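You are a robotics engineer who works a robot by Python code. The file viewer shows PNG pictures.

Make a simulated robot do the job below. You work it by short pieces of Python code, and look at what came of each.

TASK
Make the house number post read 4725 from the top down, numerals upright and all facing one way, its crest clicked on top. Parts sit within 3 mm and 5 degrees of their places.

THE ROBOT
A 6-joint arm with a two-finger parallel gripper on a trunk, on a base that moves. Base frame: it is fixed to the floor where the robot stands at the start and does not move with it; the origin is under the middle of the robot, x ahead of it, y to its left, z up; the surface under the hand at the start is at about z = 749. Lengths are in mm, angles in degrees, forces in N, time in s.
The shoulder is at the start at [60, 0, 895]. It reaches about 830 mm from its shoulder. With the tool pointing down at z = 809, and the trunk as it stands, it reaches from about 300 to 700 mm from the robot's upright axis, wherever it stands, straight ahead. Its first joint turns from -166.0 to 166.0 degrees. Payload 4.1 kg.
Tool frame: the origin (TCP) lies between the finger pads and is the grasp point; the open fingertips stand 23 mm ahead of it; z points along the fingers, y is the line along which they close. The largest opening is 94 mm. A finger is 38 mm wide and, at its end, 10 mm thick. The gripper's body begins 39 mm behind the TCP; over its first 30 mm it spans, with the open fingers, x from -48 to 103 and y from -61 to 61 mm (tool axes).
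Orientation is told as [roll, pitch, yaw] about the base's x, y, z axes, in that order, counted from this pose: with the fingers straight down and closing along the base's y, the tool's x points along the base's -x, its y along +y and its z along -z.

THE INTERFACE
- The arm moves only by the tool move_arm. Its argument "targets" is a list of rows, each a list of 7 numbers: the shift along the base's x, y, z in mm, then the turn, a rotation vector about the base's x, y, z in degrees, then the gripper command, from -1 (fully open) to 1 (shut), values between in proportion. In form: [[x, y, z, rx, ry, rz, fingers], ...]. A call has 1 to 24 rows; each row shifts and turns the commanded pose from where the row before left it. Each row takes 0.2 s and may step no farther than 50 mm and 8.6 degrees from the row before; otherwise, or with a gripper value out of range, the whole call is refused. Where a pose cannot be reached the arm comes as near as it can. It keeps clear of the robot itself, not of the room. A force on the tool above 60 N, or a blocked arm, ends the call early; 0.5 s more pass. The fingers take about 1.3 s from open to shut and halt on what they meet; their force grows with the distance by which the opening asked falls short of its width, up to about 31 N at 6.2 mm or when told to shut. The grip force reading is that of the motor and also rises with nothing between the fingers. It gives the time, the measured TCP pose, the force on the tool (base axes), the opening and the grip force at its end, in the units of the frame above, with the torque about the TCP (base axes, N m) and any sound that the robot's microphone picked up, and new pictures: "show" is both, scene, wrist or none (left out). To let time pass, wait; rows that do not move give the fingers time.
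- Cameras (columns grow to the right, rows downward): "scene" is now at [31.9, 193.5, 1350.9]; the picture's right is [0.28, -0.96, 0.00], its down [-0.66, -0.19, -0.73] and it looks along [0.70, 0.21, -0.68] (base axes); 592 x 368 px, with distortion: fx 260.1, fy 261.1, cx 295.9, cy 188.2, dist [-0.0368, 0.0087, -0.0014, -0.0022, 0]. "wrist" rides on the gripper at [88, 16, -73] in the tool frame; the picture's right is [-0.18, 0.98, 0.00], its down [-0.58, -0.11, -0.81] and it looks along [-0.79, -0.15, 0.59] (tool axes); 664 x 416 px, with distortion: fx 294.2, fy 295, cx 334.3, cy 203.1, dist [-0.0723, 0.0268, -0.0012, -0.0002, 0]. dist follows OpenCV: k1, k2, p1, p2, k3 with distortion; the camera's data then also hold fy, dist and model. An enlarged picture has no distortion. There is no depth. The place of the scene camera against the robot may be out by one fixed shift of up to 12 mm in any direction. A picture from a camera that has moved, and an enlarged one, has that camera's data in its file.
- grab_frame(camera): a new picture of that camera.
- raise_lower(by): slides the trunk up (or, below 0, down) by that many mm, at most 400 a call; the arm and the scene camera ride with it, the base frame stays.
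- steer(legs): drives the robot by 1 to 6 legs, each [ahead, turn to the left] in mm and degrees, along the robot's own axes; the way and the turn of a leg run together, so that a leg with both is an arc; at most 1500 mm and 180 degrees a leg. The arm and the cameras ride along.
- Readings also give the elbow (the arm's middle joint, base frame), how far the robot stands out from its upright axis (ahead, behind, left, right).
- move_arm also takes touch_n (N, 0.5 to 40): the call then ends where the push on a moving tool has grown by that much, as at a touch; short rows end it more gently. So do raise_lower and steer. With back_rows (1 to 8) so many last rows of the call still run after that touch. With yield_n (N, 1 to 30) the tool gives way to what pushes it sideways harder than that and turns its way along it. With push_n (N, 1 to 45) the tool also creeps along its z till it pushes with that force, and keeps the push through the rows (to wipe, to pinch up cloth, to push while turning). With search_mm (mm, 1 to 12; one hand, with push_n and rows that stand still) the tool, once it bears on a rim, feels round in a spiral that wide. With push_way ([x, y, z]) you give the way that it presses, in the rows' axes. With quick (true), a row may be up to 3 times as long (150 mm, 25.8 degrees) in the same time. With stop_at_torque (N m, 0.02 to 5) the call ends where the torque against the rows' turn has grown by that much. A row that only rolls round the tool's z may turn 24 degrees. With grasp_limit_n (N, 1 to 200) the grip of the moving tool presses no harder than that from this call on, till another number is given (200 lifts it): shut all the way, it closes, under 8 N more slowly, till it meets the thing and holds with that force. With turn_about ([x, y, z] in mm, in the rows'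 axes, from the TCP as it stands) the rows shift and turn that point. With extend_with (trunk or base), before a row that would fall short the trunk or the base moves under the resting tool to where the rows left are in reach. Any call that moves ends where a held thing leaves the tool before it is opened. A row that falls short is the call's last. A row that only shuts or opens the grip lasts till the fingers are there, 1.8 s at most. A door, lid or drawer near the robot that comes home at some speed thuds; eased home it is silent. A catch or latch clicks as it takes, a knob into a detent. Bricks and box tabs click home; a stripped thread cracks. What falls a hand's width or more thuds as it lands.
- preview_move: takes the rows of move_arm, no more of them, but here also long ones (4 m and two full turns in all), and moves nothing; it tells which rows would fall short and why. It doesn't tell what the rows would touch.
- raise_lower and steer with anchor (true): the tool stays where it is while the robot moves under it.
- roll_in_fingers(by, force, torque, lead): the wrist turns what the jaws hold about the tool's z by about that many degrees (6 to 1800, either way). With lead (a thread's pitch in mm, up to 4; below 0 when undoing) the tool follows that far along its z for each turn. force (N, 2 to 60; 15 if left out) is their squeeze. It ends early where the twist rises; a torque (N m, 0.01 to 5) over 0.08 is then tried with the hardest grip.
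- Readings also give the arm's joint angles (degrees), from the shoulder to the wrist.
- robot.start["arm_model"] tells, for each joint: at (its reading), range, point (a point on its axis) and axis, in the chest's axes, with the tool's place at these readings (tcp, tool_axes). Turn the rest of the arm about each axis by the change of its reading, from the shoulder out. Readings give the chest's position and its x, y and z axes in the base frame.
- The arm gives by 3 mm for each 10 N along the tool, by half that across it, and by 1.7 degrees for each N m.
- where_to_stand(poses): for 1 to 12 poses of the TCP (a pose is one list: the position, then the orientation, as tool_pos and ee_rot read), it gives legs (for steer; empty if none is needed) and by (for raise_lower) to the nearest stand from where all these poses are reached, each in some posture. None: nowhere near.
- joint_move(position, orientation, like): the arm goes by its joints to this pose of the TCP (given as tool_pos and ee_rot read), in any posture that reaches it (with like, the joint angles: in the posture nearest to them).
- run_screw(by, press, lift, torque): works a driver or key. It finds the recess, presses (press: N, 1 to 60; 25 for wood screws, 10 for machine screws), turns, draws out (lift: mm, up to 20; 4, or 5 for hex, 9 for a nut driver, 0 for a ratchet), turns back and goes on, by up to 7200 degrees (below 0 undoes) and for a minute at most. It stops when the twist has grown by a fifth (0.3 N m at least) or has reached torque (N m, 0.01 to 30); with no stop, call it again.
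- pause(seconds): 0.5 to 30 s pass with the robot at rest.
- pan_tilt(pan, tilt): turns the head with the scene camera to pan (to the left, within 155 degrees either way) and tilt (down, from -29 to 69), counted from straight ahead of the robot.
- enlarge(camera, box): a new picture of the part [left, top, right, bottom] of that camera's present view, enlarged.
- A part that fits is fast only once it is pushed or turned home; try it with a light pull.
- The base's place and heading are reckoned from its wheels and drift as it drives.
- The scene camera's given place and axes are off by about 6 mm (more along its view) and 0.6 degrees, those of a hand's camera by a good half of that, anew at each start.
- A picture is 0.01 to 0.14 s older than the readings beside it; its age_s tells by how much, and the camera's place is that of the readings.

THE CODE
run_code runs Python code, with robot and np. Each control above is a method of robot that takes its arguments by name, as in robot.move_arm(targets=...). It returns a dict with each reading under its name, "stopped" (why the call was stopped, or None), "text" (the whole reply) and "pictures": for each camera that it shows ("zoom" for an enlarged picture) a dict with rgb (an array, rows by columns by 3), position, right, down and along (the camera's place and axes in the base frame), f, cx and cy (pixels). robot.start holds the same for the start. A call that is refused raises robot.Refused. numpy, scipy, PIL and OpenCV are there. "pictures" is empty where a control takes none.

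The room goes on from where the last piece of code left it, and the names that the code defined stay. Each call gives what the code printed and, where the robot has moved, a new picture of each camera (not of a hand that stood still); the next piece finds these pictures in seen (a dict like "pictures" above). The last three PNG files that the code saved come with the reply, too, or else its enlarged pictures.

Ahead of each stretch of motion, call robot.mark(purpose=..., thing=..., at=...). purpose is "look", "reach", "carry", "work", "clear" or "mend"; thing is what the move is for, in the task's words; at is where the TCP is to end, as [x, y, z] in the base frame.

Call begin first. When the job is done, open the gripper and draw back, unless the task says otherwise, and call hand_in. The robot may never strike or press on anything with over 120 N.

Request:
begin()

```text
The code runs in /workdir/runs/start0.
time: 0.0
tool_pos: [435.9, -33.6, 1062.6]
ee_rot: [-0.1, 0.0, 0.0]
force: [-0.4, -1.0, -0.1]
ft_torque: [-0.03, -0.01, 0.02]
width: 94.1
gripper_force: 0.0
joint angles: [5.1, 0.7, 0.0, 89.7, 0.0, 89.5, -5.1]
elbow: [98.9, -5.5, 1206.2]
trunk travel left (down, up): [-325.0, 265.0]
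robot x, y, heading: [-2.2, -4.2, -0.4]
stands out: [484.0, 255.0, 298.0, 268.0]
chest position: [0.2, 0.2, 894.5]
chest axes: [[1.0, 0.0, 0.0], [0.0, 1.0, -0.0001], [0.0, 0.0001, 1.0]]
head pan, tilt: [16.4, 43.1]
at 0 s; pictures: scene, wrist
```

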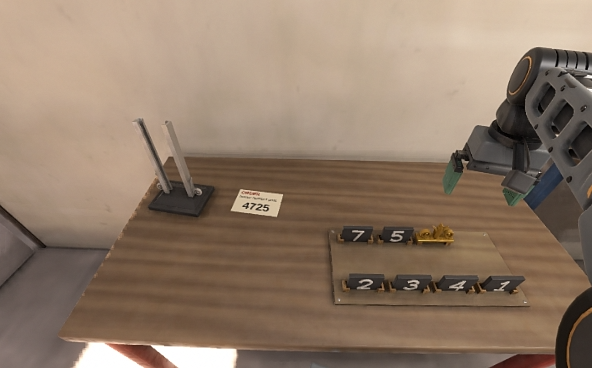

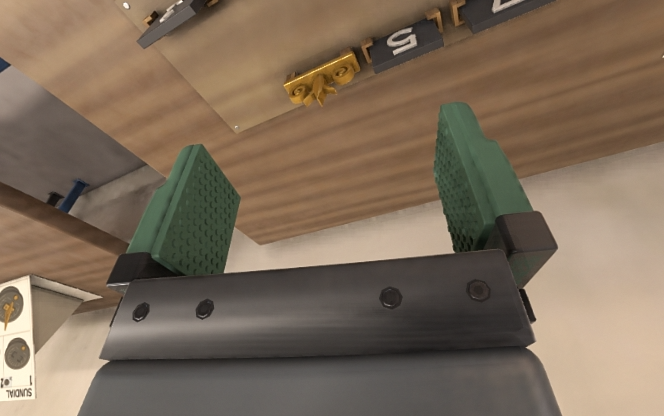

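```python
print(robot.start.keys())
for k,v in robot.start.items():
    if k!='pictures': print(k, v)
for k,p in robot.start['pictures'].items():
    print(k,{a:b for a,b in p.items() if a!='rgb'})
z1=robot.enlarge(camera='scene', box=[120,105,240,225])
z2=robot.enlarge(camera='scene', box=[330,205,470,260])
z3=robot.enlarge(camera='scene', box=[330,255,540,315])
print(z1['text'])
```

```text
dict_keys(['stopped', 'text', 'time', 'tool_pos', 'ee_rot', 'force', 'ft_torque', 'width', 'gripper_force', 'joint angles', 'elbow', 'trunk travel left (down, up)', 'robot x, y, heading', 'stands out', 'chest position', 'chest axes', 'head pan, tilt', 'pictures', 'arm_model'])
stopped None
text time: 0.0
tool_pos: [435.9, -33.6, 1062.6]
ee_rot: [-0.1, 0.0, 0.0]
force: [-0.4, -1.0, -0.1]
ft_torque: [-0.03, -0.01, 0.02]
width: 94.1
gripper_force: 0.0
joint angles: [5.1, 0.7, 0.0, 89.7, 0.0, 89.5, -5.1]
elbow: [98.9, -5.5, 1206.2]
trunk travel left (down, up): [-325.0, 265.0]
robot x, y, heading: [-2.2, -4.2, -0.4]
stands out: [484.0, 255.0, 298.0, 268.0]
chest position: [0.2, 0.2, 894.5]
chest axes: [[1.0, 0.0, 0.0], [0.0, 1.0, -0.0001], [0.0, 0.0001, 1.0]]
head pan, tilt: [16.4, 43.1]
time 0.0
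tool_pos [435.9, -33.6, 1062.6]
ee_rot [-0.1, 0.0, 0.0]
force [-0.4, -1.0, -0.1]
ft_torque [-0.03, -0.01, 0.02]
width 94.1
gripper_force 0.0
joint angles [5.1, 0.7, 0.0, 89.7, 0.0, 89.5, -5.1]
elbow [98.9, -5.5, 1206.2]
trunk travel left (down, up) [-325.0, 265.0]
robot x, y, heading [-2.2, -4.2, -0.4]
stands out [484.0, 255.0, 298.0, 268.0]
chest position [0.2, 0.2, 894.5]
chest axes [[1.0, 0.0, 0.0], [0.0, 1.0, -0.0001], [0.0, 0.0001, 1.0]]
head pan, tilt [16.4, 43.1]
arm_model {'at': [5.07, 0.75, 0.0, 89.74, -0.01, 89.51, -5.06], 'range': [[-164.0, 164.0], [-84.0, 118.0], [0.0, 0.0], [2.0, 147.0], [-164.0, 164.0], [-115.0, 115.0], [-172.0, 172.0]], 'point': [[60.0, 0.0, -160.8], [60.0, 0.0, 0.1], [61.2, -0.2, 93.7], [100.2, -3.6, 311.7], [207.8, -13.2, 347.0], [436.0, -33.4, 345.1], [436.0, -33.5, 275.1]], 'axis': [[0.0, 0.0001, -1.0], [0.0884, 0.9961, 0.0001], [0.0, 0.0, 0.0], [0.0884, 0.9961, 0.0001], [0.996, -0.0884, -0.0086], [0.0884, 0.9961, -0.0001], [0.0001, -0.0001, -1.0]], 'slides': [False, False, False, False, False, False, False], 'tcp': [436.0, -33.5, 168.1], 'tool_axes': [[-1.0, 0.0002, -0.0001], [0.0002, 1.0, -0.0001], [0.0001, -0.0001, -1.0]]}
scene {'position': array([  31.9,  193.5, 1350.9]), 'right': array([ 2.827e-01, -9.592e-01,  1.000e-04]), 'down': array([-0.6558, -0.1933, -0.7297]), 'along': array([ 0.7   ,  0.2062, -0.6837]), 'f': 260.1, 'cx': 295.9, 'cy': 188.2, 'fy': 261.1, 'dist': array([-0.0368,  0.0087, -0.0014, -0.0022,  0.    ]), 'model': 'radial', 'age_s': 0.022}
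wrist {'position': array([ 349.7,  -17.7, 1136. ]), 'right': array([1.847e-01, 9.828e-01, 3.000e-04]), 'down': array([ 0.5801, -0.1092,  0.8072]), 'along': array([ 0.7933, -0.1489, -0.5903]), 'f': 294.2, 'cx': 334.3, 'cy': 203.1, 'fy': 295.0, 'dist': array([-0.0723,  0.0268, -0.0012, -0.0002,  0.    ]), 'model': 'radial', 'age_s': 0.041}
3.08 times; it has an f, cx and cy of its own
at 0 s; pictures: 002_zoom.png, 003_zoom.png, 004_zoom.png
```

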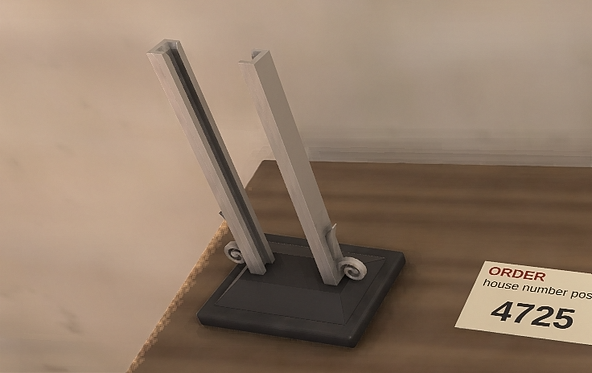

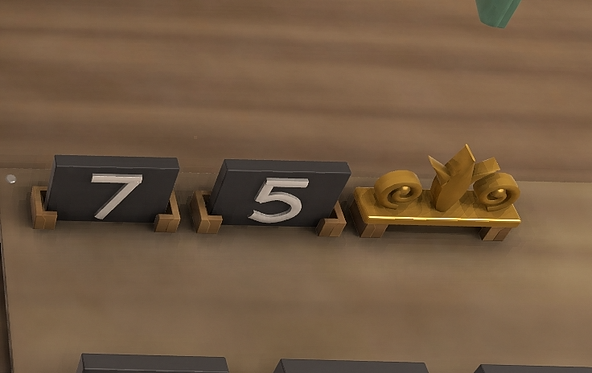

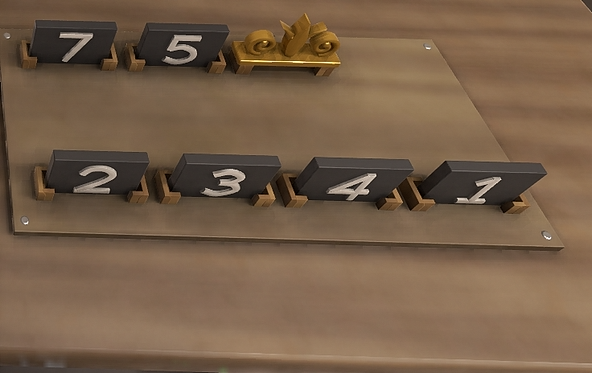

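```python
import cv2, PIL.Image as Im
def ray(p,u,v):
    f=p['f']; fy=p.get('fy',f)
    if p.get('dist') is not None and np.any(p.get('dist')):
        K=np.array([[f,0,p['cx']],[0,fy,p['cy']],[0,0,1.]])
        x,y=cv2.undistortPointsIter(np.array([[[u,v]]],float),K,np.array(p['dist'],float),None,None,(3,100,1e-9))[0,0]
    else:
        x,y=(u-p['cx'])/f,(v-p['cy'])/fy
    d=np.array(p['along'])+x*np.array(p['right'])+y*np.array(p['down'])
    return np.array(p['position'],float), d/np.linalg.norm(d)
def onz(p,u,v,z):
    o,d=ray(p,u,v); return o+d*(z-o[2])/d[2]
def onplane(p,u,v,pt,n):
    o,d=ray(p,u,v); return o+d*np.dot(np.array(pt)-o,n)/np.dot(d,n)
def proj(p,P):
    P=np.atleast_2d(np.array(P,float))-p['position']
    c=np.stack([P@p['right'],P@p['down'],P@p['along']],1)
    f=p['f']; fy=p.get('fy',f)
    K=np.array([[f,0,p['cx']],[0,fy,p['cy']],[0,0,1.]])
    dist=np.array(p['dist'],float) if p.get('dist') is not None else np.zeros(5)
    return cv2.projectPoints(c,np.zeros(3),np.zeros(3),K,dist)[0][:,0]
def tri(*obs):
    A=np.zeros((3,3));b=np.zeros(3)
    R=[ray(*o) for o in obs]
    for o,d in R:
        M=np.eye(3)-np.outer(d,d);A+=M;b+=M@o
    X=np.linalg.solve(A,b)
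    return X,[round(float(np.linalg.norm(np.cross(X-o,d))),2) for o,d in R]
def zoom(cam,box):
    return robot.enlarge(camera=cam,box=box)['pictures']['zoom']
def save(p,name,s=1):
    a=p['rgb'] if isinstance(p,dict) else p
    im=Im.fromarray(a.astype(np.uint8))
    if s!=1: im=im.resize((int(im.width*s),int(im.height*s)),Im.BICUBIC)
    im.save(name)
np.set_printoptions(precision=1,suppress=True)
S0=robot.start['pictures']['scene'];W0=robot.start['pictures']['wrist']
za=zoom('scene',[125,112,190,152]); zb=zoom('scene',[140,170,220,220]); zc=zoom('scene',[405,213,465,250])
for z in (za,zb,zc): print({a:b for a,b in z.items() if a!='rgb'}, z['rgb'].shape)
save(za,'a.png',2);save(zb,'b.png',2);save(zc,'c.png',2)
```

```text
{'position': array([  31.9,  193.5, 1350.9]), 'right': array([ 0.3, -1. ,  0. ]), 'down': array([-0.7, -0.2, -0.7]), 'along': array([ 0.7,  0.2, -0.7]), 'f': 2312.0, 'cx': 1536.5, 'cy': 688.1, 'age_s': 0.022} (373, 592, 3)
{'position': array([  31.9,  193.5, 1350.9]), 'right': array([ 0.3, -1. ,  0. ]), 'down': array([-0.7, -0.2, -0.7]), 'along': array([ 0.7,  0.2, -0.7]), 'f': 1893.8, 'cx': 1145.3, 'cy': 135.8, 'age_s': 0.022} (373, 592, 3)
{'position': array([  31.9,  193.5, 1350.9]), 'right': array([ 0.3, -1. ,  0. ]), 'down': array([-0.7, -0.2, -0.7]), 'along': array([ 0.7,  0.2, -0.7]), 'f': 2460.5, 'cx': -1042.5, 'cy': -229.6, 'age_s': 0.022} (373, 592, 3)
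at 0 s; pictures: a.png, b.png, c.png
```

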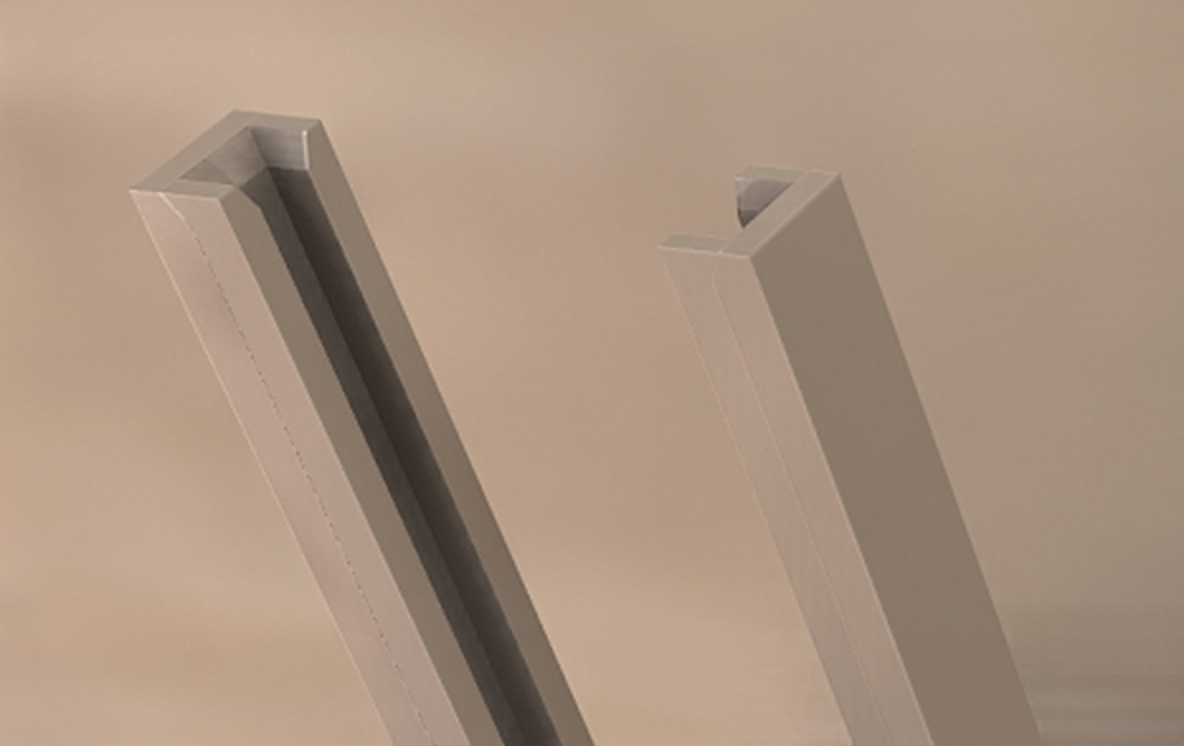

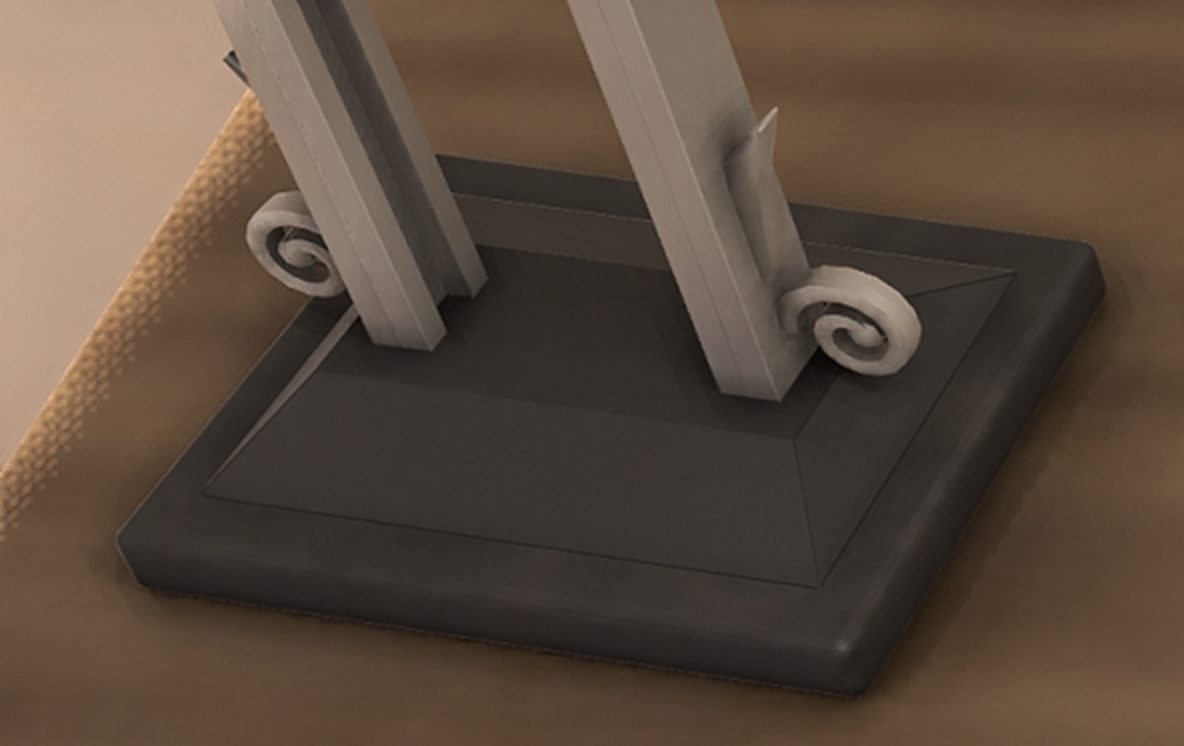

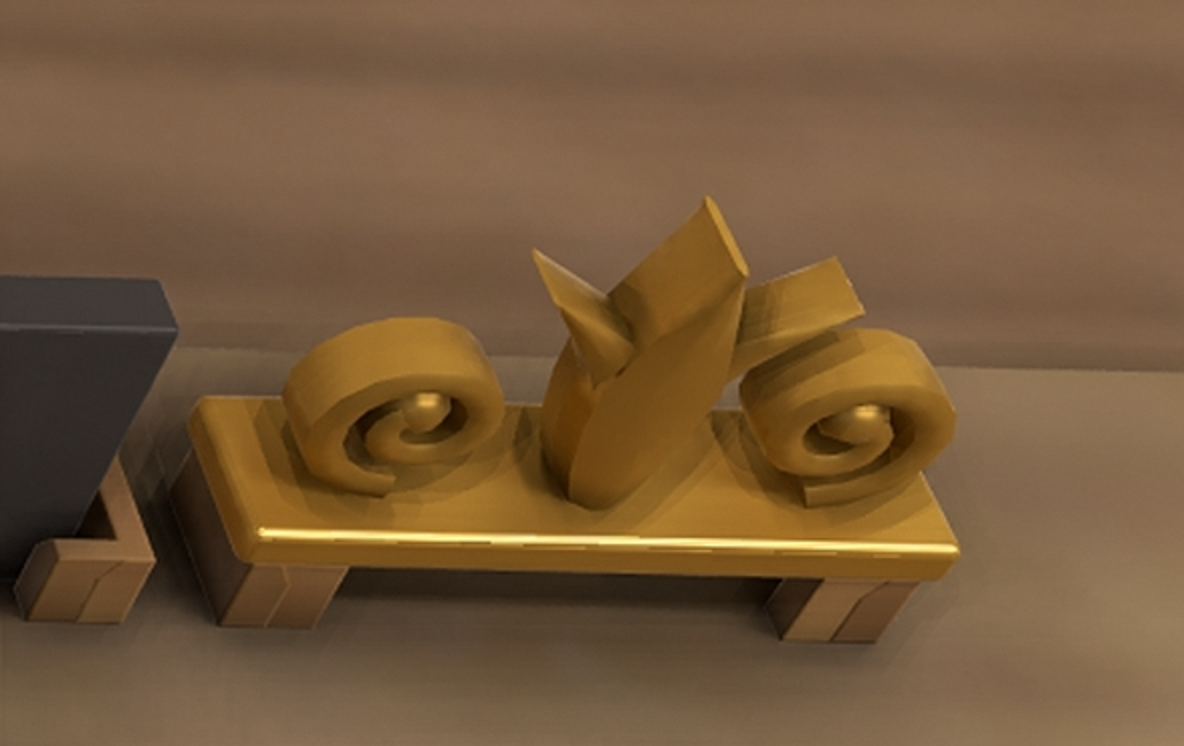

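```python
h=lambda u,v:((u+.5)/2-.5,(v+.5)/2-.5)
for n,uv in dict(FL=(138,585),FR=(862,697),BR=(1107,290)).items(): print(n,onz(zb,*h(*uv),749))
for z in (765,770,775,780):
    print(z,[onz(zb,*h(*uv),z) for uv in [(372,345),(432,350),(487,278),(720,393),(780,401)]])
for z in (759,761,763):
    print('plinth',z,[onz(zb,*h(*uv),z) for uv in [(203,494),(818,586),(1016,271)]])
for z in (950,960,970,980,990):
    print(z,[onz(za,*h(*uv),z) for uv in [(131,190),(219,198),(320,120),(236,110),(660,247),(750,257),(840,173),(750,166)]])
Z2=z2['pictures']['zoom'];Z3=z3['pictures']['zoom']
print('tray',[onz(Z3,*uv,749) for uv in [(13,237),(564,250)]])
zd=zoom('scene',[335,218,420,252]); ze=zoom('scene',[335,265,435,300]); zf=zoom('scene',[430,265,530,300])
save(zd,'a.png',2);save(ze,'b.png',2);save(zf,'c.png',2)
```

```text
FL [424.3 788.5 749. ]
FR [440.5 623.1 749. ]
BR [564.9 636.  749. ]
765 [array([488.8, 771.6, 765. ]), array([491.2, 757.8, 765. ]), array([514.7, 760.5, 765. ]), array([497.5, 689. , 765. ]), array([499., 675., 765.])]
770 [array([484.9, 766.7, 770. ]), array([487.3, 753. , 770. ]), array([510.5, 755.7, 770. ]), array([493.5, 684.7, 770. ]), array([495. , 670.9, 770. ])]
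775 [array([481. , 761.7, 775. ]), array([483.3, 748.2, 775. ]), array([506.4, 750.8, 775. ]), array([489.5, 680.5, 775. ]), array([491. , 666.8, 775. ])]
780 [array([477.1, 756.8, 780. ]), array([479.4, 743.4, 780. ]), array([502.3, 746. , 780. ]), array([485.5, 676.3, 780. ]), array([487. , 662.7, 780. ])]
plinth 759 [array([443.9, 783.1, 759. ]), array([458. , 641.5, 759. ]), array([555.8, 651.7, 759. ])]
plinth 761 [array([442.5, 781.1, 761. ]), array([456.5, 640. , 761. ]), array([554. , 650.2, 761. ])]
plinth 763 [array([441.1, 779.1, 763. ]), array([455.1, 638.4, 763. ]), array([552.3, 648.6, 763. ])]
950 [array([587.8, 892.9, 950. ]), array([589.8, 876.2, 950. ]), array([618.2, 878.9, 950. ]), array([617. , 895.9, 950. ]), array([597.1, 791.6, 950. ]), array([598.6, 774.6, 950. ]), array([627.9, 777.9, 950. ]), array([625.6, 794.7, 950. ])]
960 [array([573.9, 875.5, 960. ]), array([575.9, 859.2, 960. ]), array([603.5, 861.8, 960. ]), array([602.4, 878.4, 960. ]), array([583. , 776.7, 960. ]), array([584.5, 760.1, 960. ]), array([613.1, 763.3, 960. ]), array([610.8, 779.7, 960. ])]
970 [array([560., 858., 970.]), array([561.9, 842.1, 970. ]), array([588.9, 844.7, 970. ]), array([587.8, 860.9, 970. ]), array([568.9, 761.7, 970. ]), array([570.3, 745.6, 970. ]), array([598.2, 748.8, 970. ]), array([596. , 764.7, 970. ])]
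980 [array([546.2, 840.6, 980. ]), array([548. , 825.1, 980. ]), array([574.3, 827.6, 980. ]), array([573.2, 843.3, 980. ]), array([554.8, 746.8, 980. ]), array([556.2, 731.1, 980. ]), array([583.3, 734.2, 980. ]), array([581.2, 749.7, 980. ])]
990 [array([532.3, 823.1, 990. ]), array([534.1, 808.1, 990. ]), array([559.7, 810.5, 990. ]), array([558.6, 825.8, 990. ]), array([540.7, 731.9, 990. ]), array([542.1, 716.6, 990. ]), array([568.5, 719.6, 990. ]), array([566.4, 734.7, 990. ])]
tray [array([295.8, 178.1, 749. ]), array([ 415.6, -266. ,  749. ])]
at 0 s; pictures: a.png, b.png, c.png
```

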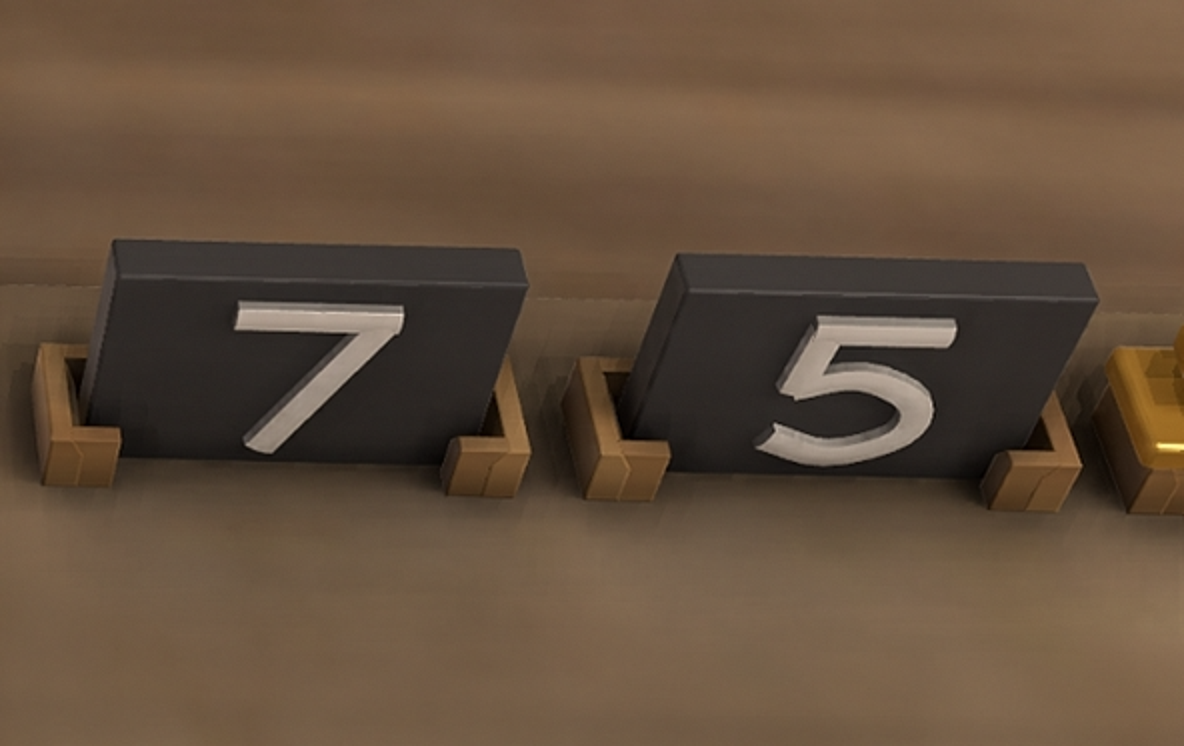

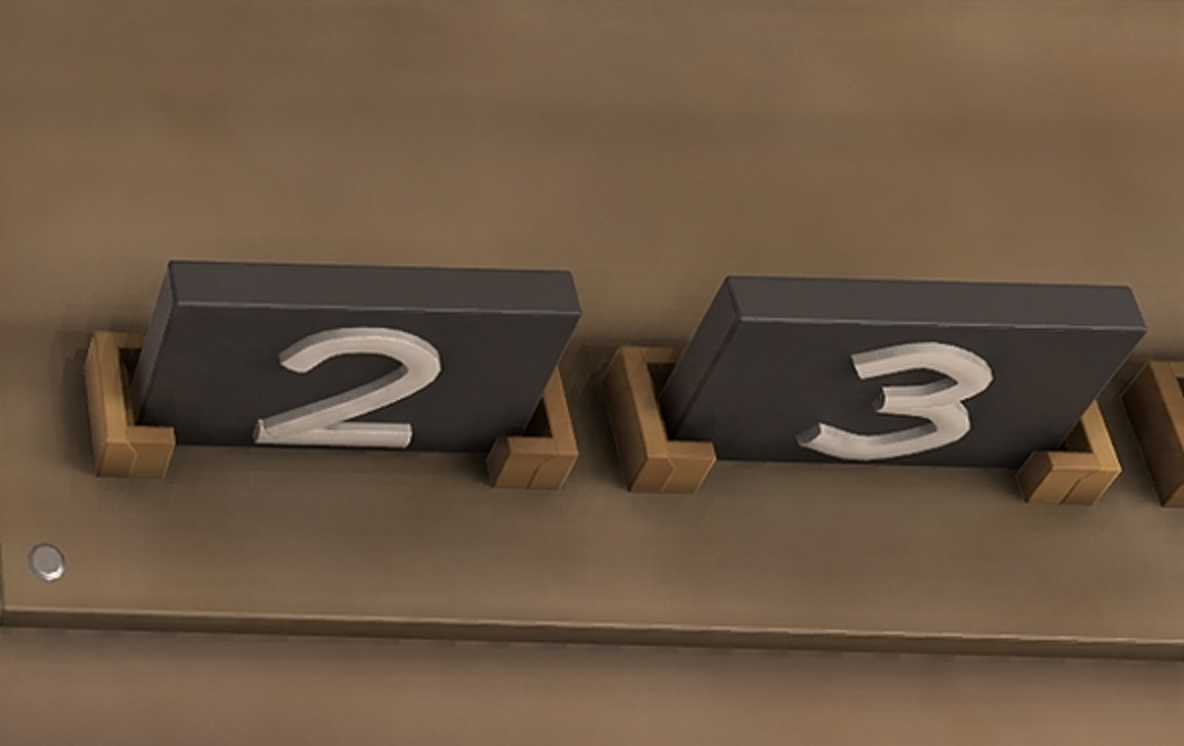

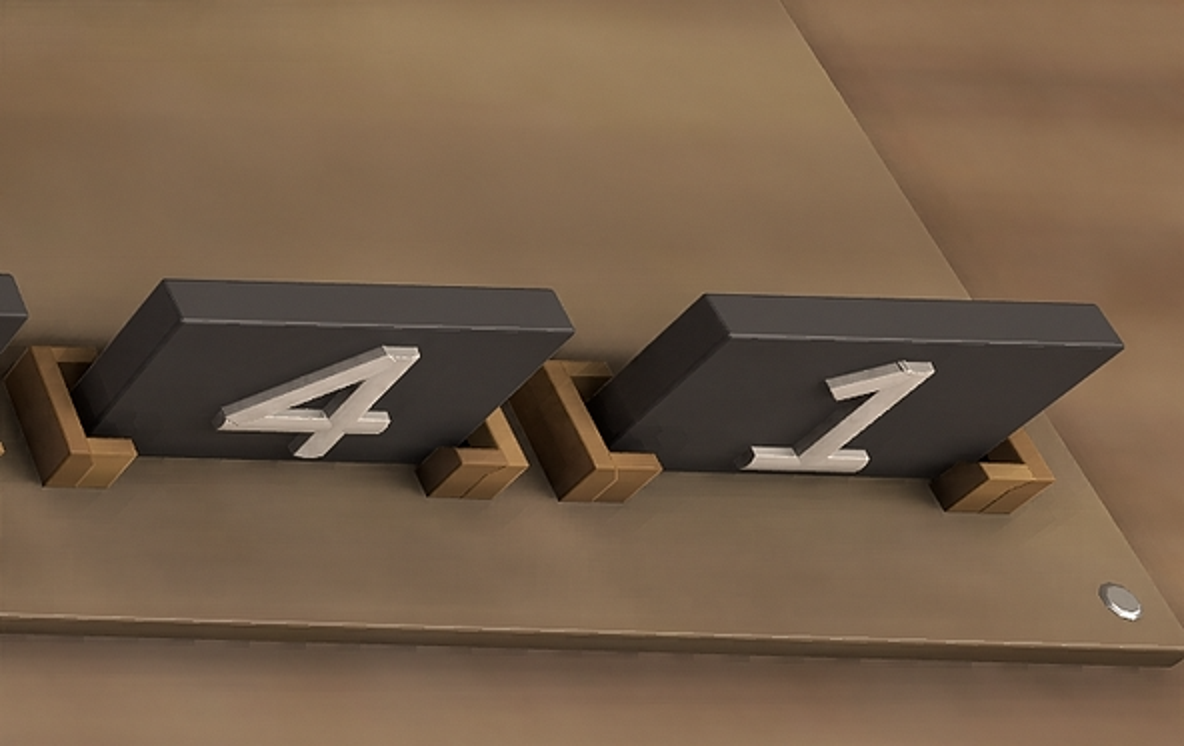

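```python
for n,uv in dict(tFL=(60,337),tF2=(300,346),tFR=(555,350),tBL=(188,157),tBR=(450,163)).items(): print(n,onz(S0,*uv,749))
# tile 7: top corners and the bottom edge
zt=754
for z in (808,812,816):
    print(z,'7',[onz(zd,*h(*uv),z) for uv in [(113,239),(119,277),(529,286),(521,249)]])
print('7 bottom',[onz(zd,*h(*uv),zt) for uv in [(125,457),(440,464)]])
for z in (808,812,816):
    print(z,'5',[onz(zd,*h(*uv),z) for uv in [(677,253),(687,290),(1099,300),(1087,264)]])
print('5 bottom',[onz(zd,*h(*uv),zt) for uv in [(670,471),(980,478)]])
for z in (808,812,816):
    print(z,'2',[onz(ze,*h(*uv),z) for uv in [(169,261),(174,303),(581,314),(571,271)]])
print('2 bottom',[onz(ze,*h(*uv),zt) for uv in [(178,445),(485,453)]])
for z in (808,812,816):
    print(z,'4',[onz(zf,*h(*uv),z) for uv in [(164,279),(182,321),(576,331),(554,289)]])
print('4 bottom',[onz(zf,*h(*uv),zt) for uv in [(140,456),(415,463)]])
print('tray top/bot', onz(ze,*h(600,622),754), onz(ze,*h(600,641),749))
poses=[[495,715,1100,0,0,-84],[495,715,1020,0,0,-84],[430,-110,800,0,0,-75],[430,-110,900,0,0,-75],[540,30,800,0,0,-75],[370,110,800,0,0,-75],[560,-70,780,0,0,-75]]
r=robot.where_to_stand(poses=poses);print(r['text'])
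poses2=[p[:5]+[p[5]+180] for p in poses]
r=robot.where_to_stand(poses=poses2);print(r['text'])
g=zoom('scene',[0,230,300,368]);save(g,'a.png',2)
g=zoom('scene',[292,230,592,368]);save(g,'b.png',2)
g=zoom('scene',[225,180,290,225]);save(g,'c.png',1)
```

```text
tFL [ 59.1 726.5 749. ]
tF2 [192.7 231.5 749. ]
tFR [ 328.  -285.1  749. ]
tBL [698.9 828.  749. ]
tBR [ 949.8 -153.   749. ]
808 7 [array([484.8, 195.8, 808. ]), array([476. , 193.3, 808. ]), array([496. , 117.7, 808. ]), array([504.7, 119.9, 808. ])]
812 7 [array([481.5, 195.8, 812. ]), array([472.7, 193.3, 812. ]), array([492.6, 118.3, 812. ]), array([501.2, 120.4, 812. ])]
816 7 [array([478.2, 195.8, 816. ]), array([469.4, 193.3, 816. ]), array([489.1, 118.8, 816. ]), array([497.7, 120.9, 816. ])]
7 bottom [array([475. , 185.1, 754. ]), array([491.3, 124.1, 754. ])]
808 5 [array([512.2,  90.9, 808. ]), array([503.5,  88.7, 808. ]), array([523.3,  13.2, 808. ]), array([531.8,  15.1, 808. ])]
812 5 [array([508.7,  91.7, 812. ]), array([500.1,  89.5, 812. ]), array([519.7,  14.6, 812. ]), array([528.1,  16.4, 812. ])]
816 5 [array([505.1,  92.4, 816. ]), array([496.6,  90.2, 816. ]), array([516.1,  15.9, 816. ]), array([524.4,  17.7, 816. ])]
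5 bottom [array([502.6,  79.6, 754. ]), array([518.5,  19.9, 754. ])]
808 2 [array([351. , 160.1, 808. ]), array([342.4, 158. , 808. ]), array([362.4,  82.2, 808. ]), array([371.1,  84.4, 808. ])]
812 2 [array([348.6, 160.4, 812. ]), array([340.1, 158.2, 812. ]), array([359.9,  83. , 812. ]), array([368.6,  85.2, 812. ])]
816 2 [array([346.3, 160.6, 816. ]), array([337.8, 158.5, 816. ]), array([357.5,  83.8, 816. ]), array([366.1,  86. , 816. ])]
2 bottom [array([342.2, 149.4, 754. ]), array([358.3,  88.8, 754. ])]
808 4 [array([406. , -49.4, 808. ]), array([397.3, -51.8, 808. ]), array([ 417.2, -126.8,  808. ]), array([ 425.9, -124.6,  808. ])]
812 4 [array([403.2, -47.6, 812. ]), array([394.6, -50. , 812. ]), array([ 414.4, -124.5,  812. ]), array([ 423. , -122.2,  812. ])]
816 4 [array([400.5, -45.9, 816. ]), array([391.9, -48.2, 816. ]), array([ 411.5, -122.1,  816. ]), array([ 420.1, -119.9,  816. ])]
4 bottom [array([398.3, -63.7, 754. ]), array([ 413.1, -119.4,  754. ])]
tray top/bot [329.6  64.9 754. ] [328.3  63.7 749. ]
legs: [[0.0, 63.4], [335.4, 0.0], [0.0, -63.4]]
by: 200.0
legs: [[0.0, 63.4], [335.4, 0.0], [0.0, -63.4]]
by: 200.0
at 0 s; pictures: scene, wrist, a.png, b.png, c.png
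```

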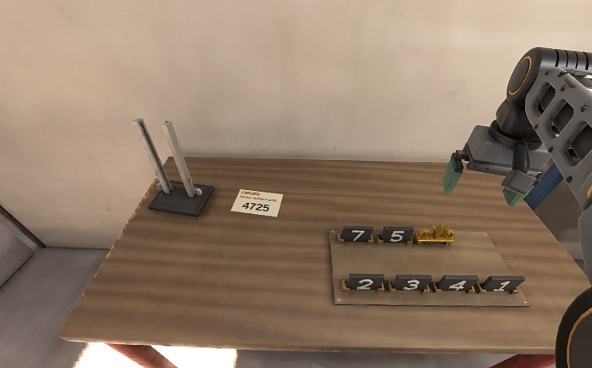

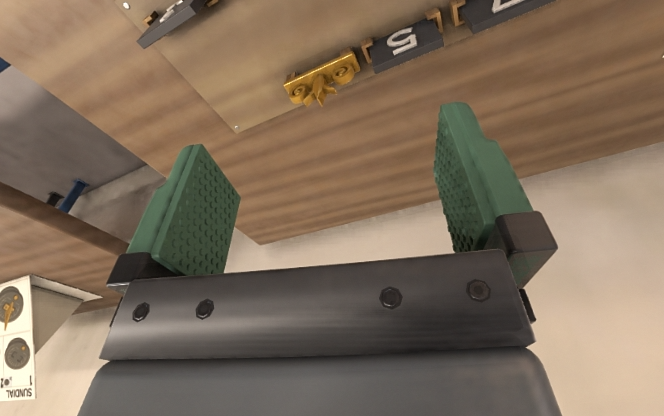

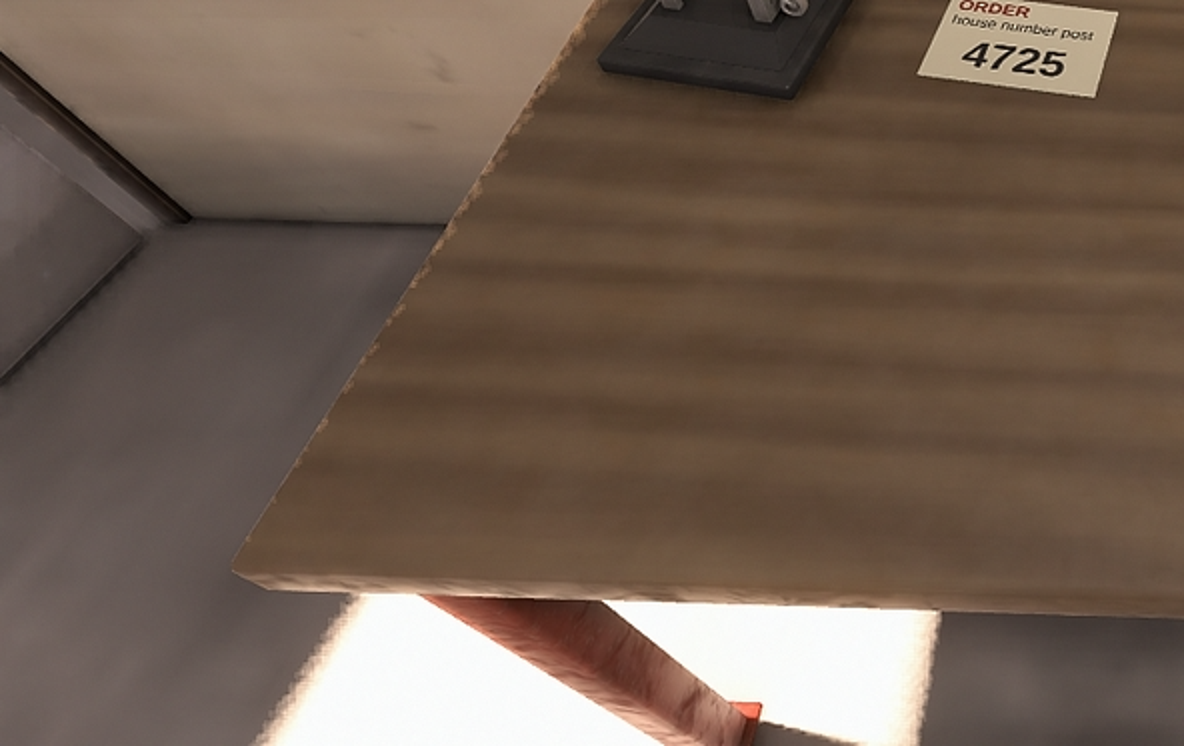

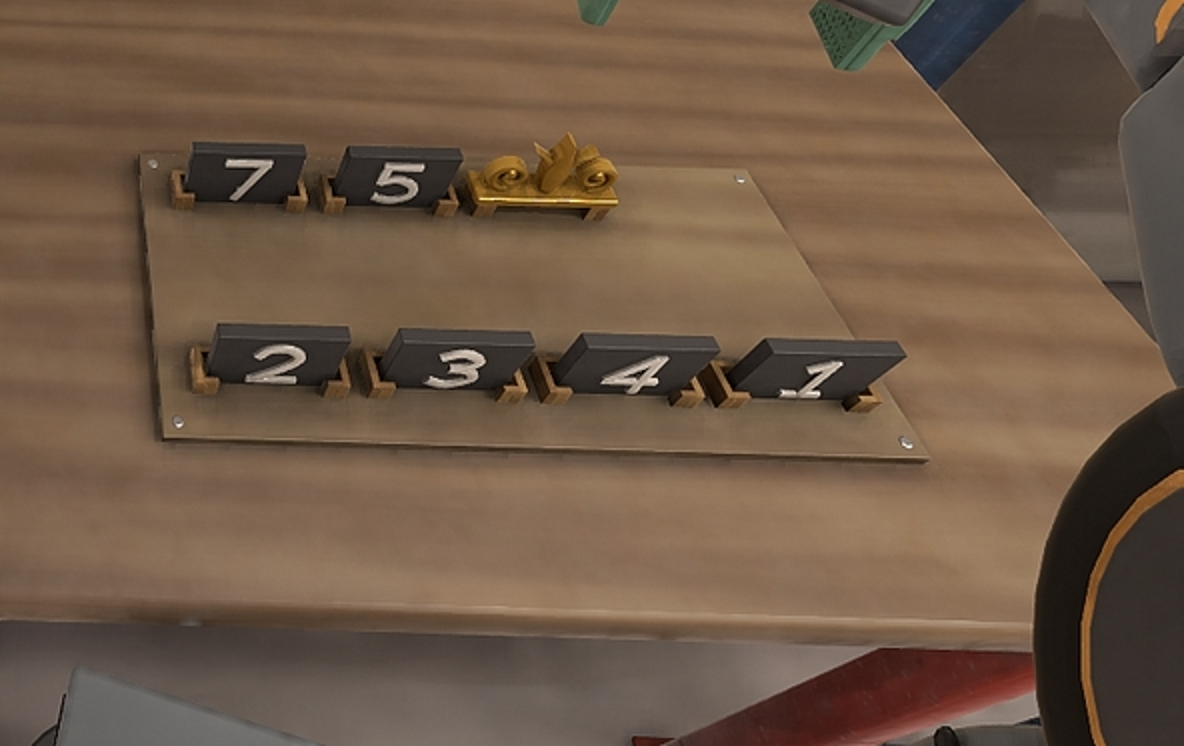

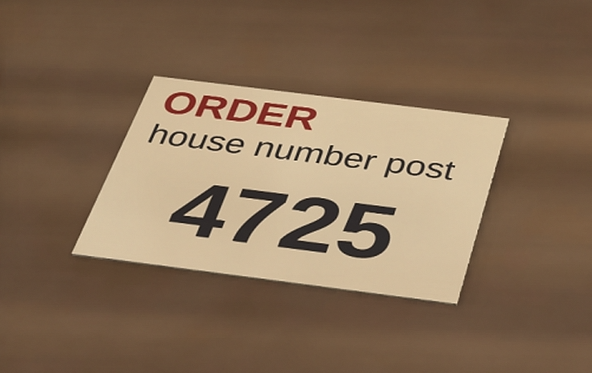

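```python
robot.mark(purpose='look',thing='room between robot and table',at=[435.9,-33.6,1062.6])
r=robot.pan_tilt(pan=-20,tilt=69);print(r['text'])
S1=r['pictures']['scene'];print({a:b for a,b in S1.items() if a!='rgb'})
save(S1,'a.png',2)
```

```text
time: 1.4
tool_pos: [435.9, -33.6, 1062.6]
ee_rot: [-0.1, 0.0, 0.0]
force: [0.3, -0.2, -0.1]
ft_torque: [0.01, -0.02, -0.03]
width: 94.1
gripper_force: 0.1
joint angles: [5.1, 0.7, 0.0, 89.7, 0.0, 89.5, -5.1]
elbow: [98.9, -5.5, 1206.2]
trunk travel left (down, up): [-325.0, 265.0]
robot x, y, heading: [-2.2, -4.2, -0.4]
stands out: [484.0, 255.0, 273.0, 268.0]
chest position: [0.2, 0.2, 894.5]
chest axes: [[1.0, 0.0, 0.0], [0.0, 1.0, -0.0001], [0.0, 0.0001, 1.0]]
head pan, tilt: [-20.0, 68.7]
{'position': array([  -1.3,  145.1, 1315. ]), 'right': array([-0.3, -0.9,  0. ]), 'down': array([-0.9,  0.3, -0.4]), 'along': array([ 0.3, -0.1, -0.9]), 'f': 260.1, 'cx': 295.9, 'cy': 188.2, 'fy': 261.1, 'dist': array([-0.,  0., -0., -0.,  0.]), 'model': 'radial', 'age_s': 0.04}
at 1 s; pictures: scene, wrist, a.png
```

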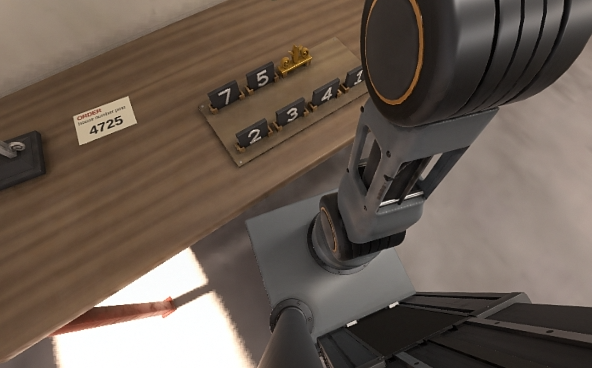

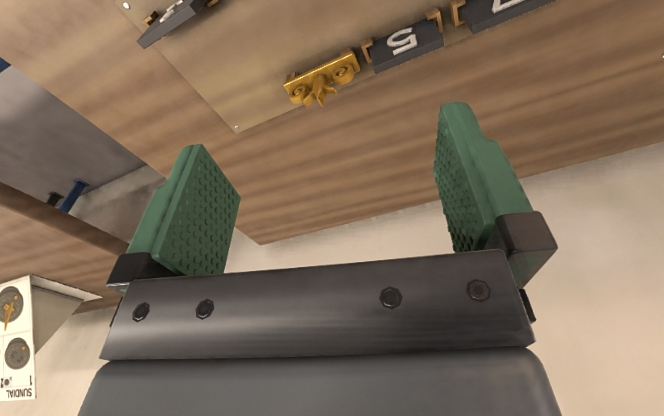

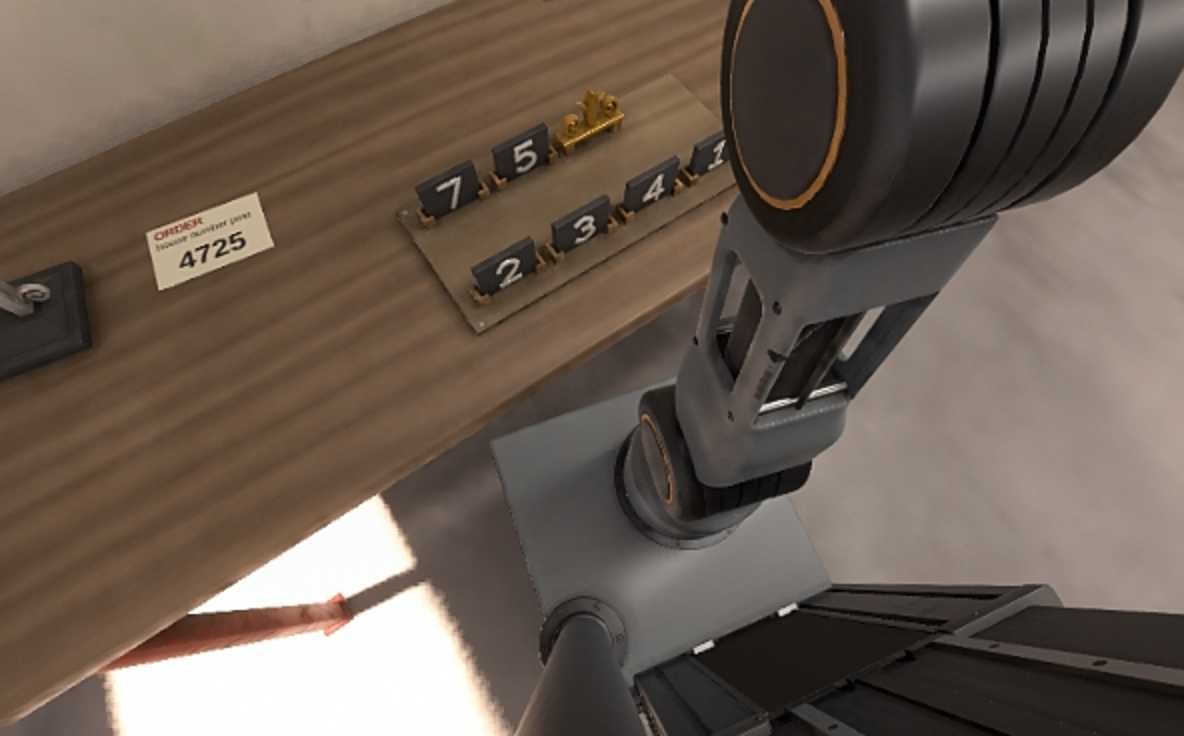

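```python
for n,uv in dict(pFL=(492,440),pF=(675,380),pBR=(832,587),pBL=(640,675),mast=(583,640),armbase=(685,548)).items(): print(n,onz(S1,*h(*uv),734))
for n,uv in dict(legfoot=(342,596),legfoot2=(342,632)).items(): print(n,onz(S1,*h(*uv),0))
for uv in [(700,285),(380,490),(200,605),(10,715)]: 
    P=onz(S1,*h(*uv),749);print('edge',P,P[:2]@[.966,.259])
print('right leg foot',onz(g if False else S0,462,367,0))
from scipy.spatial.transform import Rotation as Rot
from scipy.optimize import least_squares
AM=robot.start['arm_model']
def fk(q):
    R=np.eye(3);t=np.zeros(3);pts=[]
    for i in range(7):
        ax=np.array(AM['axis'][i]);p=np.array(AM['point'][i])
        pts.append(R@p+t)
        if np.linalg.norm(ax)<.5: continue
        Ri=Rot.from_rotvec(ax/np.linalg.norm(ax)*np.radians(q[i]-AM['at'][i])).as_matrix()
        t=t+R@(p-Ri@p);R=R@Ri
    return R@np.array(AM['tcp'])+t, R@np.array(AM['tool_axes']).T, pts
R0=np.diag([-1.,1,-1])
def Rof(rpy): return Rot.from_euler('xyz',rpy,degrees=True).as_matrix()@R0
def ik(P,rpy,base,chestz,q0):
    Rb=Rot.from_euler('z',base[2],degrees=True).as_matrix()
    Pl=Rb.T@(np.array(P,float)-[base[0],base[1],chestz]);Rl=Rb.T@Rof(rpy)
    idx=[0,1,3,4,5,6]
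    def f(x):
        q=np.zeros(7);q[idx]=x;p,R,_=fk(q)
        return np.r_[p-Pl,200*Rot.from_matrix(R@Rl.T).as_rotvec()]
    s=least_squares(f,np.array(q0,float)[idx]);q=np.zeros(7);q[idx]=s.x
    return q,round(float(np.linalg.norm(s.fun)),1)
nn=np.array([.966,.259]);tt=np.array([-.259,.966])
for n0,t0,hd in [(100,250,15),(130,250,15),(160,250,15),(160,210,60),(140,200,60)]:
    b=n0*nn+t0*tt;print(n0,t0,hd,b)
    for P,yaw in [([495,715,1100],-84),([495,715,1020],-84),([410,-88,800],-75),([541,-50,780],-75),([515,53,800],-75),([357,121,800],-75)]:
        print('   ',P,*ik(P,[0,0,yaw],[b[0],b[1],hd],1110,[0,30,0,60,0,90,60]))
```

```text
pFL [178.1 202.  734. ]
pF [173.9 -24.2 734. ]
pBR [-96.9 -88.7 734. ]
pBL [-101.9  131.   734. ]
mast [-52.6 173.4 734. ]
armbase [ -6.4  41.2 734. ]
legfoot [162.3 712.1   0. ]
legfoot2 [ 85.4 726.7  -0. ]
edge [ 275.7 -100.2  749. ] 240.39864618588805
edge [161.4 330.2 749. ] 241.4328495544667
edge [108.7 528.3 749. ] 241.81031463883517
edge [ 69.6 711.  749. ] 251.34709885534102
right leg foot [ 507.1 -442.7    0. ]
100 250 15 [ 31.8 267.4]
    [495, 715, 1100] [-31.8  47.3   0.   51.9  -0.   80.8 130.8] 0.0
    [495, 715, 1020] [-31.8  50.5   0.   59.9  -0.   69.6 130.8] 0.0
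    [410, -88, 800] [64.2 57.8  0.  90.8 -0.  31.4 25.8] 0.0
    [541, -50, 780] [51.4 70.4  0.  67.  -0.  42.6 38.6] 0.0
    [515, 53, 800] [43.4 57.1  0.  92.5 -0.  30.4 46.6] 0.0
    [357, 121, 800] [ 46.2  44.2   0.  130.2  -0.    5.6  43.8] 0.0
130 250 15 [ 60.8 275.2]
    [495, 715, 1100] [-33.4  40.8   0.   63.1  -0.   76.1 132.4] 0.0
    [495, 715, 1020] [-33.4  44.9   0.   69.9  -0.   65.2 132.4] 0.0
    [410, -88, 800] [67.4 56.5  0.  94.  -0.  29.5 22.6] 0.0
    [541, -50, 780] [53.9 67.5  0.  73.4 -0.  39.  36.1] 0.0
    [515, 53, 800] [46.  54.8  0.  98.  -0.  27.2 44.1] 0.0
    [357, 121, 800] [ 50.5  43.4   0.  134.   -0.1   2.6  39.6] 0.0
160 250 15 [ 89.8 282.9]
    [495, 715, 1100] [-35.2  35.3   0.   72.2  -0.   72.5 134.2] 0.0
    [495, 715, 1020] [-35.2  40.1   0.   78.3  -0.   61.6 134.2] 0.0
    [410, -88, 800] [70.8 55.3  0.  96.8 -0.  27.9 19.2] 0.0
    [541, -50, 780] [56.5 65.1  0.  79.  -0.  35.9 33.5] 0.0
    [515, 53, 800] [ 48.8  52.9   0.  103.   -0.   24.2  41.3] 0.0
    [357, 121, 800] [  55.3   42.9    0.   137.2  180.6    0.2 -145.9] 0.0
160 210 60 [100.2 244.3]
    [495, 715, 1100] [ 11.1  38.1   0.   67.6  -0.   74.3 132.9] 0.0
    [495, 715, 1020] [ 11.1  42.6   0.   74.   -0.   63.4 132.9] 0.0
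    [410, -88, 800] [113.9  56.2   0.   94.6   0.   29.2  21.1] 0.0
    [541, -50, 780] [100.1  66.8   0.   75.2   0.   38.1  34.9] 0.0
    [515, 53, 800] [92.3 54.2  0.  99.7  0.  26.1 42.7] 0.0
    [357, 121, 800] [  97.7   43.2    0.   135.   180.1   -1.7 -142.8] 0.0
140 200 60 [ 83.4 229.5]
    [495, 715, 1100] [ 11.3  43.3   0.   58.8  -0.   77.9 132.7] 0.0
    [495, 715, 1020] [ 11.3  47.1   0.   65.9  -0.   66.9 132.7] 0.0
    [410, -88, 800] [111.2  56.    0.   95.    0.   28.9  23.8] 0.0
    [541, -50, 780] [97.8 67.3  0.  74.   0.  38.7 37.2] 0.0
    [515, 53, 800] [89.6 54.8  0.  98.   0.  27.1 45.4] 0.0
    [357, 121, 800] [ 93.4  43.4   0.  134.1  -0.    2.5  41.6] 0.0
at 1 s; pictures: none, as the robot has not moved
```

```python
Gb=g=None
zp=zoom('scene',[230,170,430,368]);save(zp,'a.png',2)
print(tri((S0,292+78/1184*300,230+665/1184*300-25),(S1,*h(492,440))))
im=S0['rgb'][330:368,292:420];save(im,'b.png',8)
```

```text
(array([130.1, 191.7, 878. ]), [5.18, 5.18])
at 1 s; pictures: a.png, b.png
```

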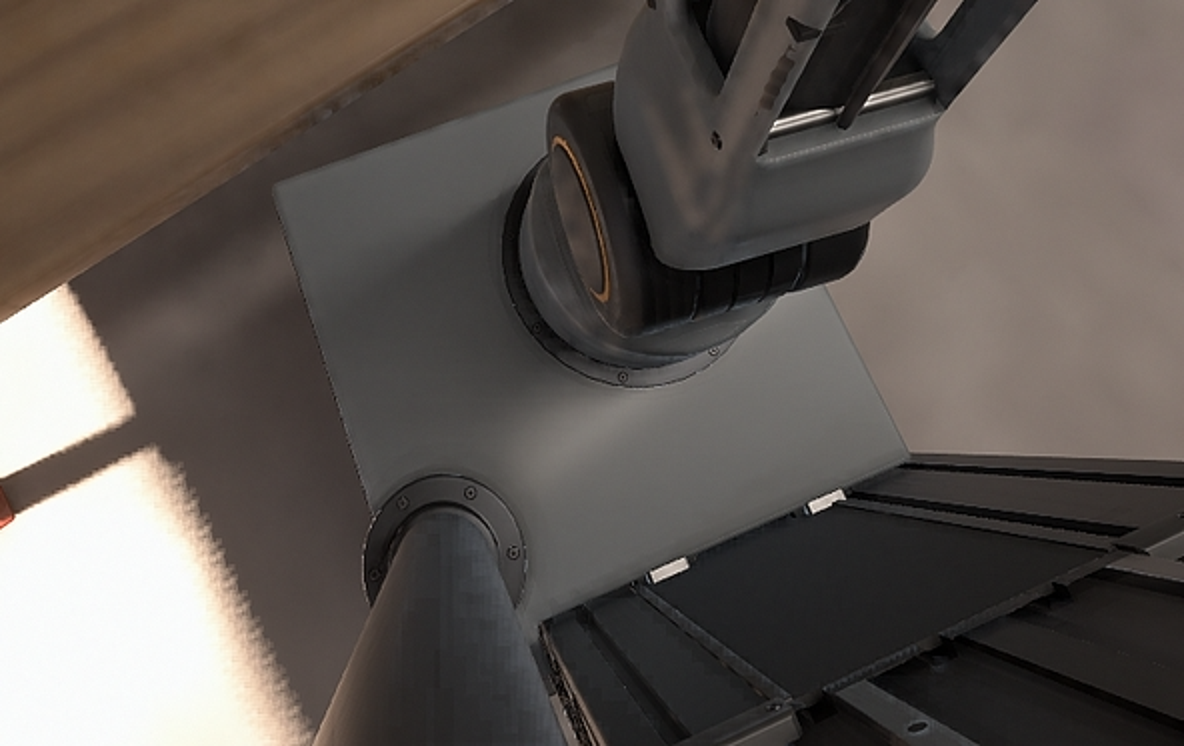

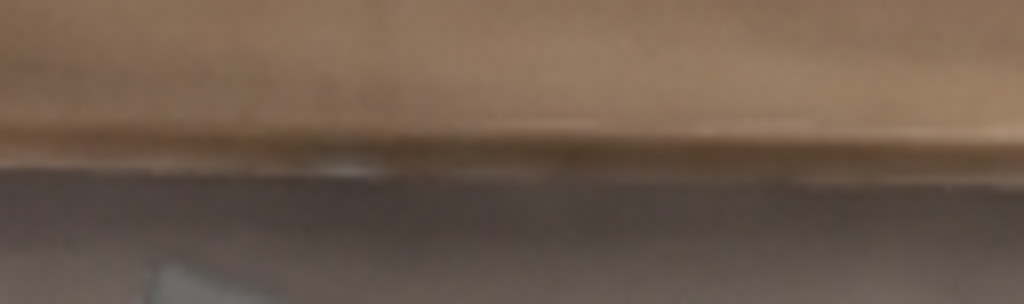

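```python
print(tri((S0,292+160/8-.5,330+260/8-.5),(zp,*h(274,186))))
def circ(P):
    P=np.array(P)[:,:2];A=np.c_[2*P,np.ones(len(P))];s=np.linalg.lstsq(A,(P**2).sum(1),rcond=None)[0]
    return s[:2],np.sqrt(s[2]+s[:2]@s[:2])
ring=[(545,158),(515,195),(503,245),(510,295),(540,345),(590,378),(645,388),(695,375),(730,350)]
for z in (660,680,700,720,734):
    print(z,circ([onz(zp,*h(*uv),z) for uv in ring]),onz(zp,*h(274,186),z),onz(zp,*h(910,455),z),onz(zp,*h(540,622),z))
```

```text
(array([169.5, 201.2, 757.4]), [0.21, 0.21])
660 (array([71.2, -5.4]), np.float64(87.88484592880643)) [199.5 210.9 660. ] [-106.7 -119.8  660. ] [-112.6  134.9  660. ]
680 (array([69. , -0.8]), np.float64(85.20133918288867)) [193.4 208.9 680. ] [-103.5 -111.7  680. ] [-109.2  135.2  680. ]
700 (array([66.8,  3.8]), np.float64(82.51783243697088)) [187.2 206.8 700. ] [-100.3 -103.6  700. ] [-105.8  135.5  700. ]
720 (array([64.5,  8.4]), np.float64(79.83432569105315)) [181.1 204.8 720. ] [-97.1 -95.6 720. ] [-102.4  135.8  720. ]
734 (array([63. , 11.6]), np.float64(77.9558709689107)) [176.8 203.4 734. ] [-94.8 -89.9 734. ] [-100.   136.1  734. ]
at 1 s; pictures: none, as the robot has not moved
```

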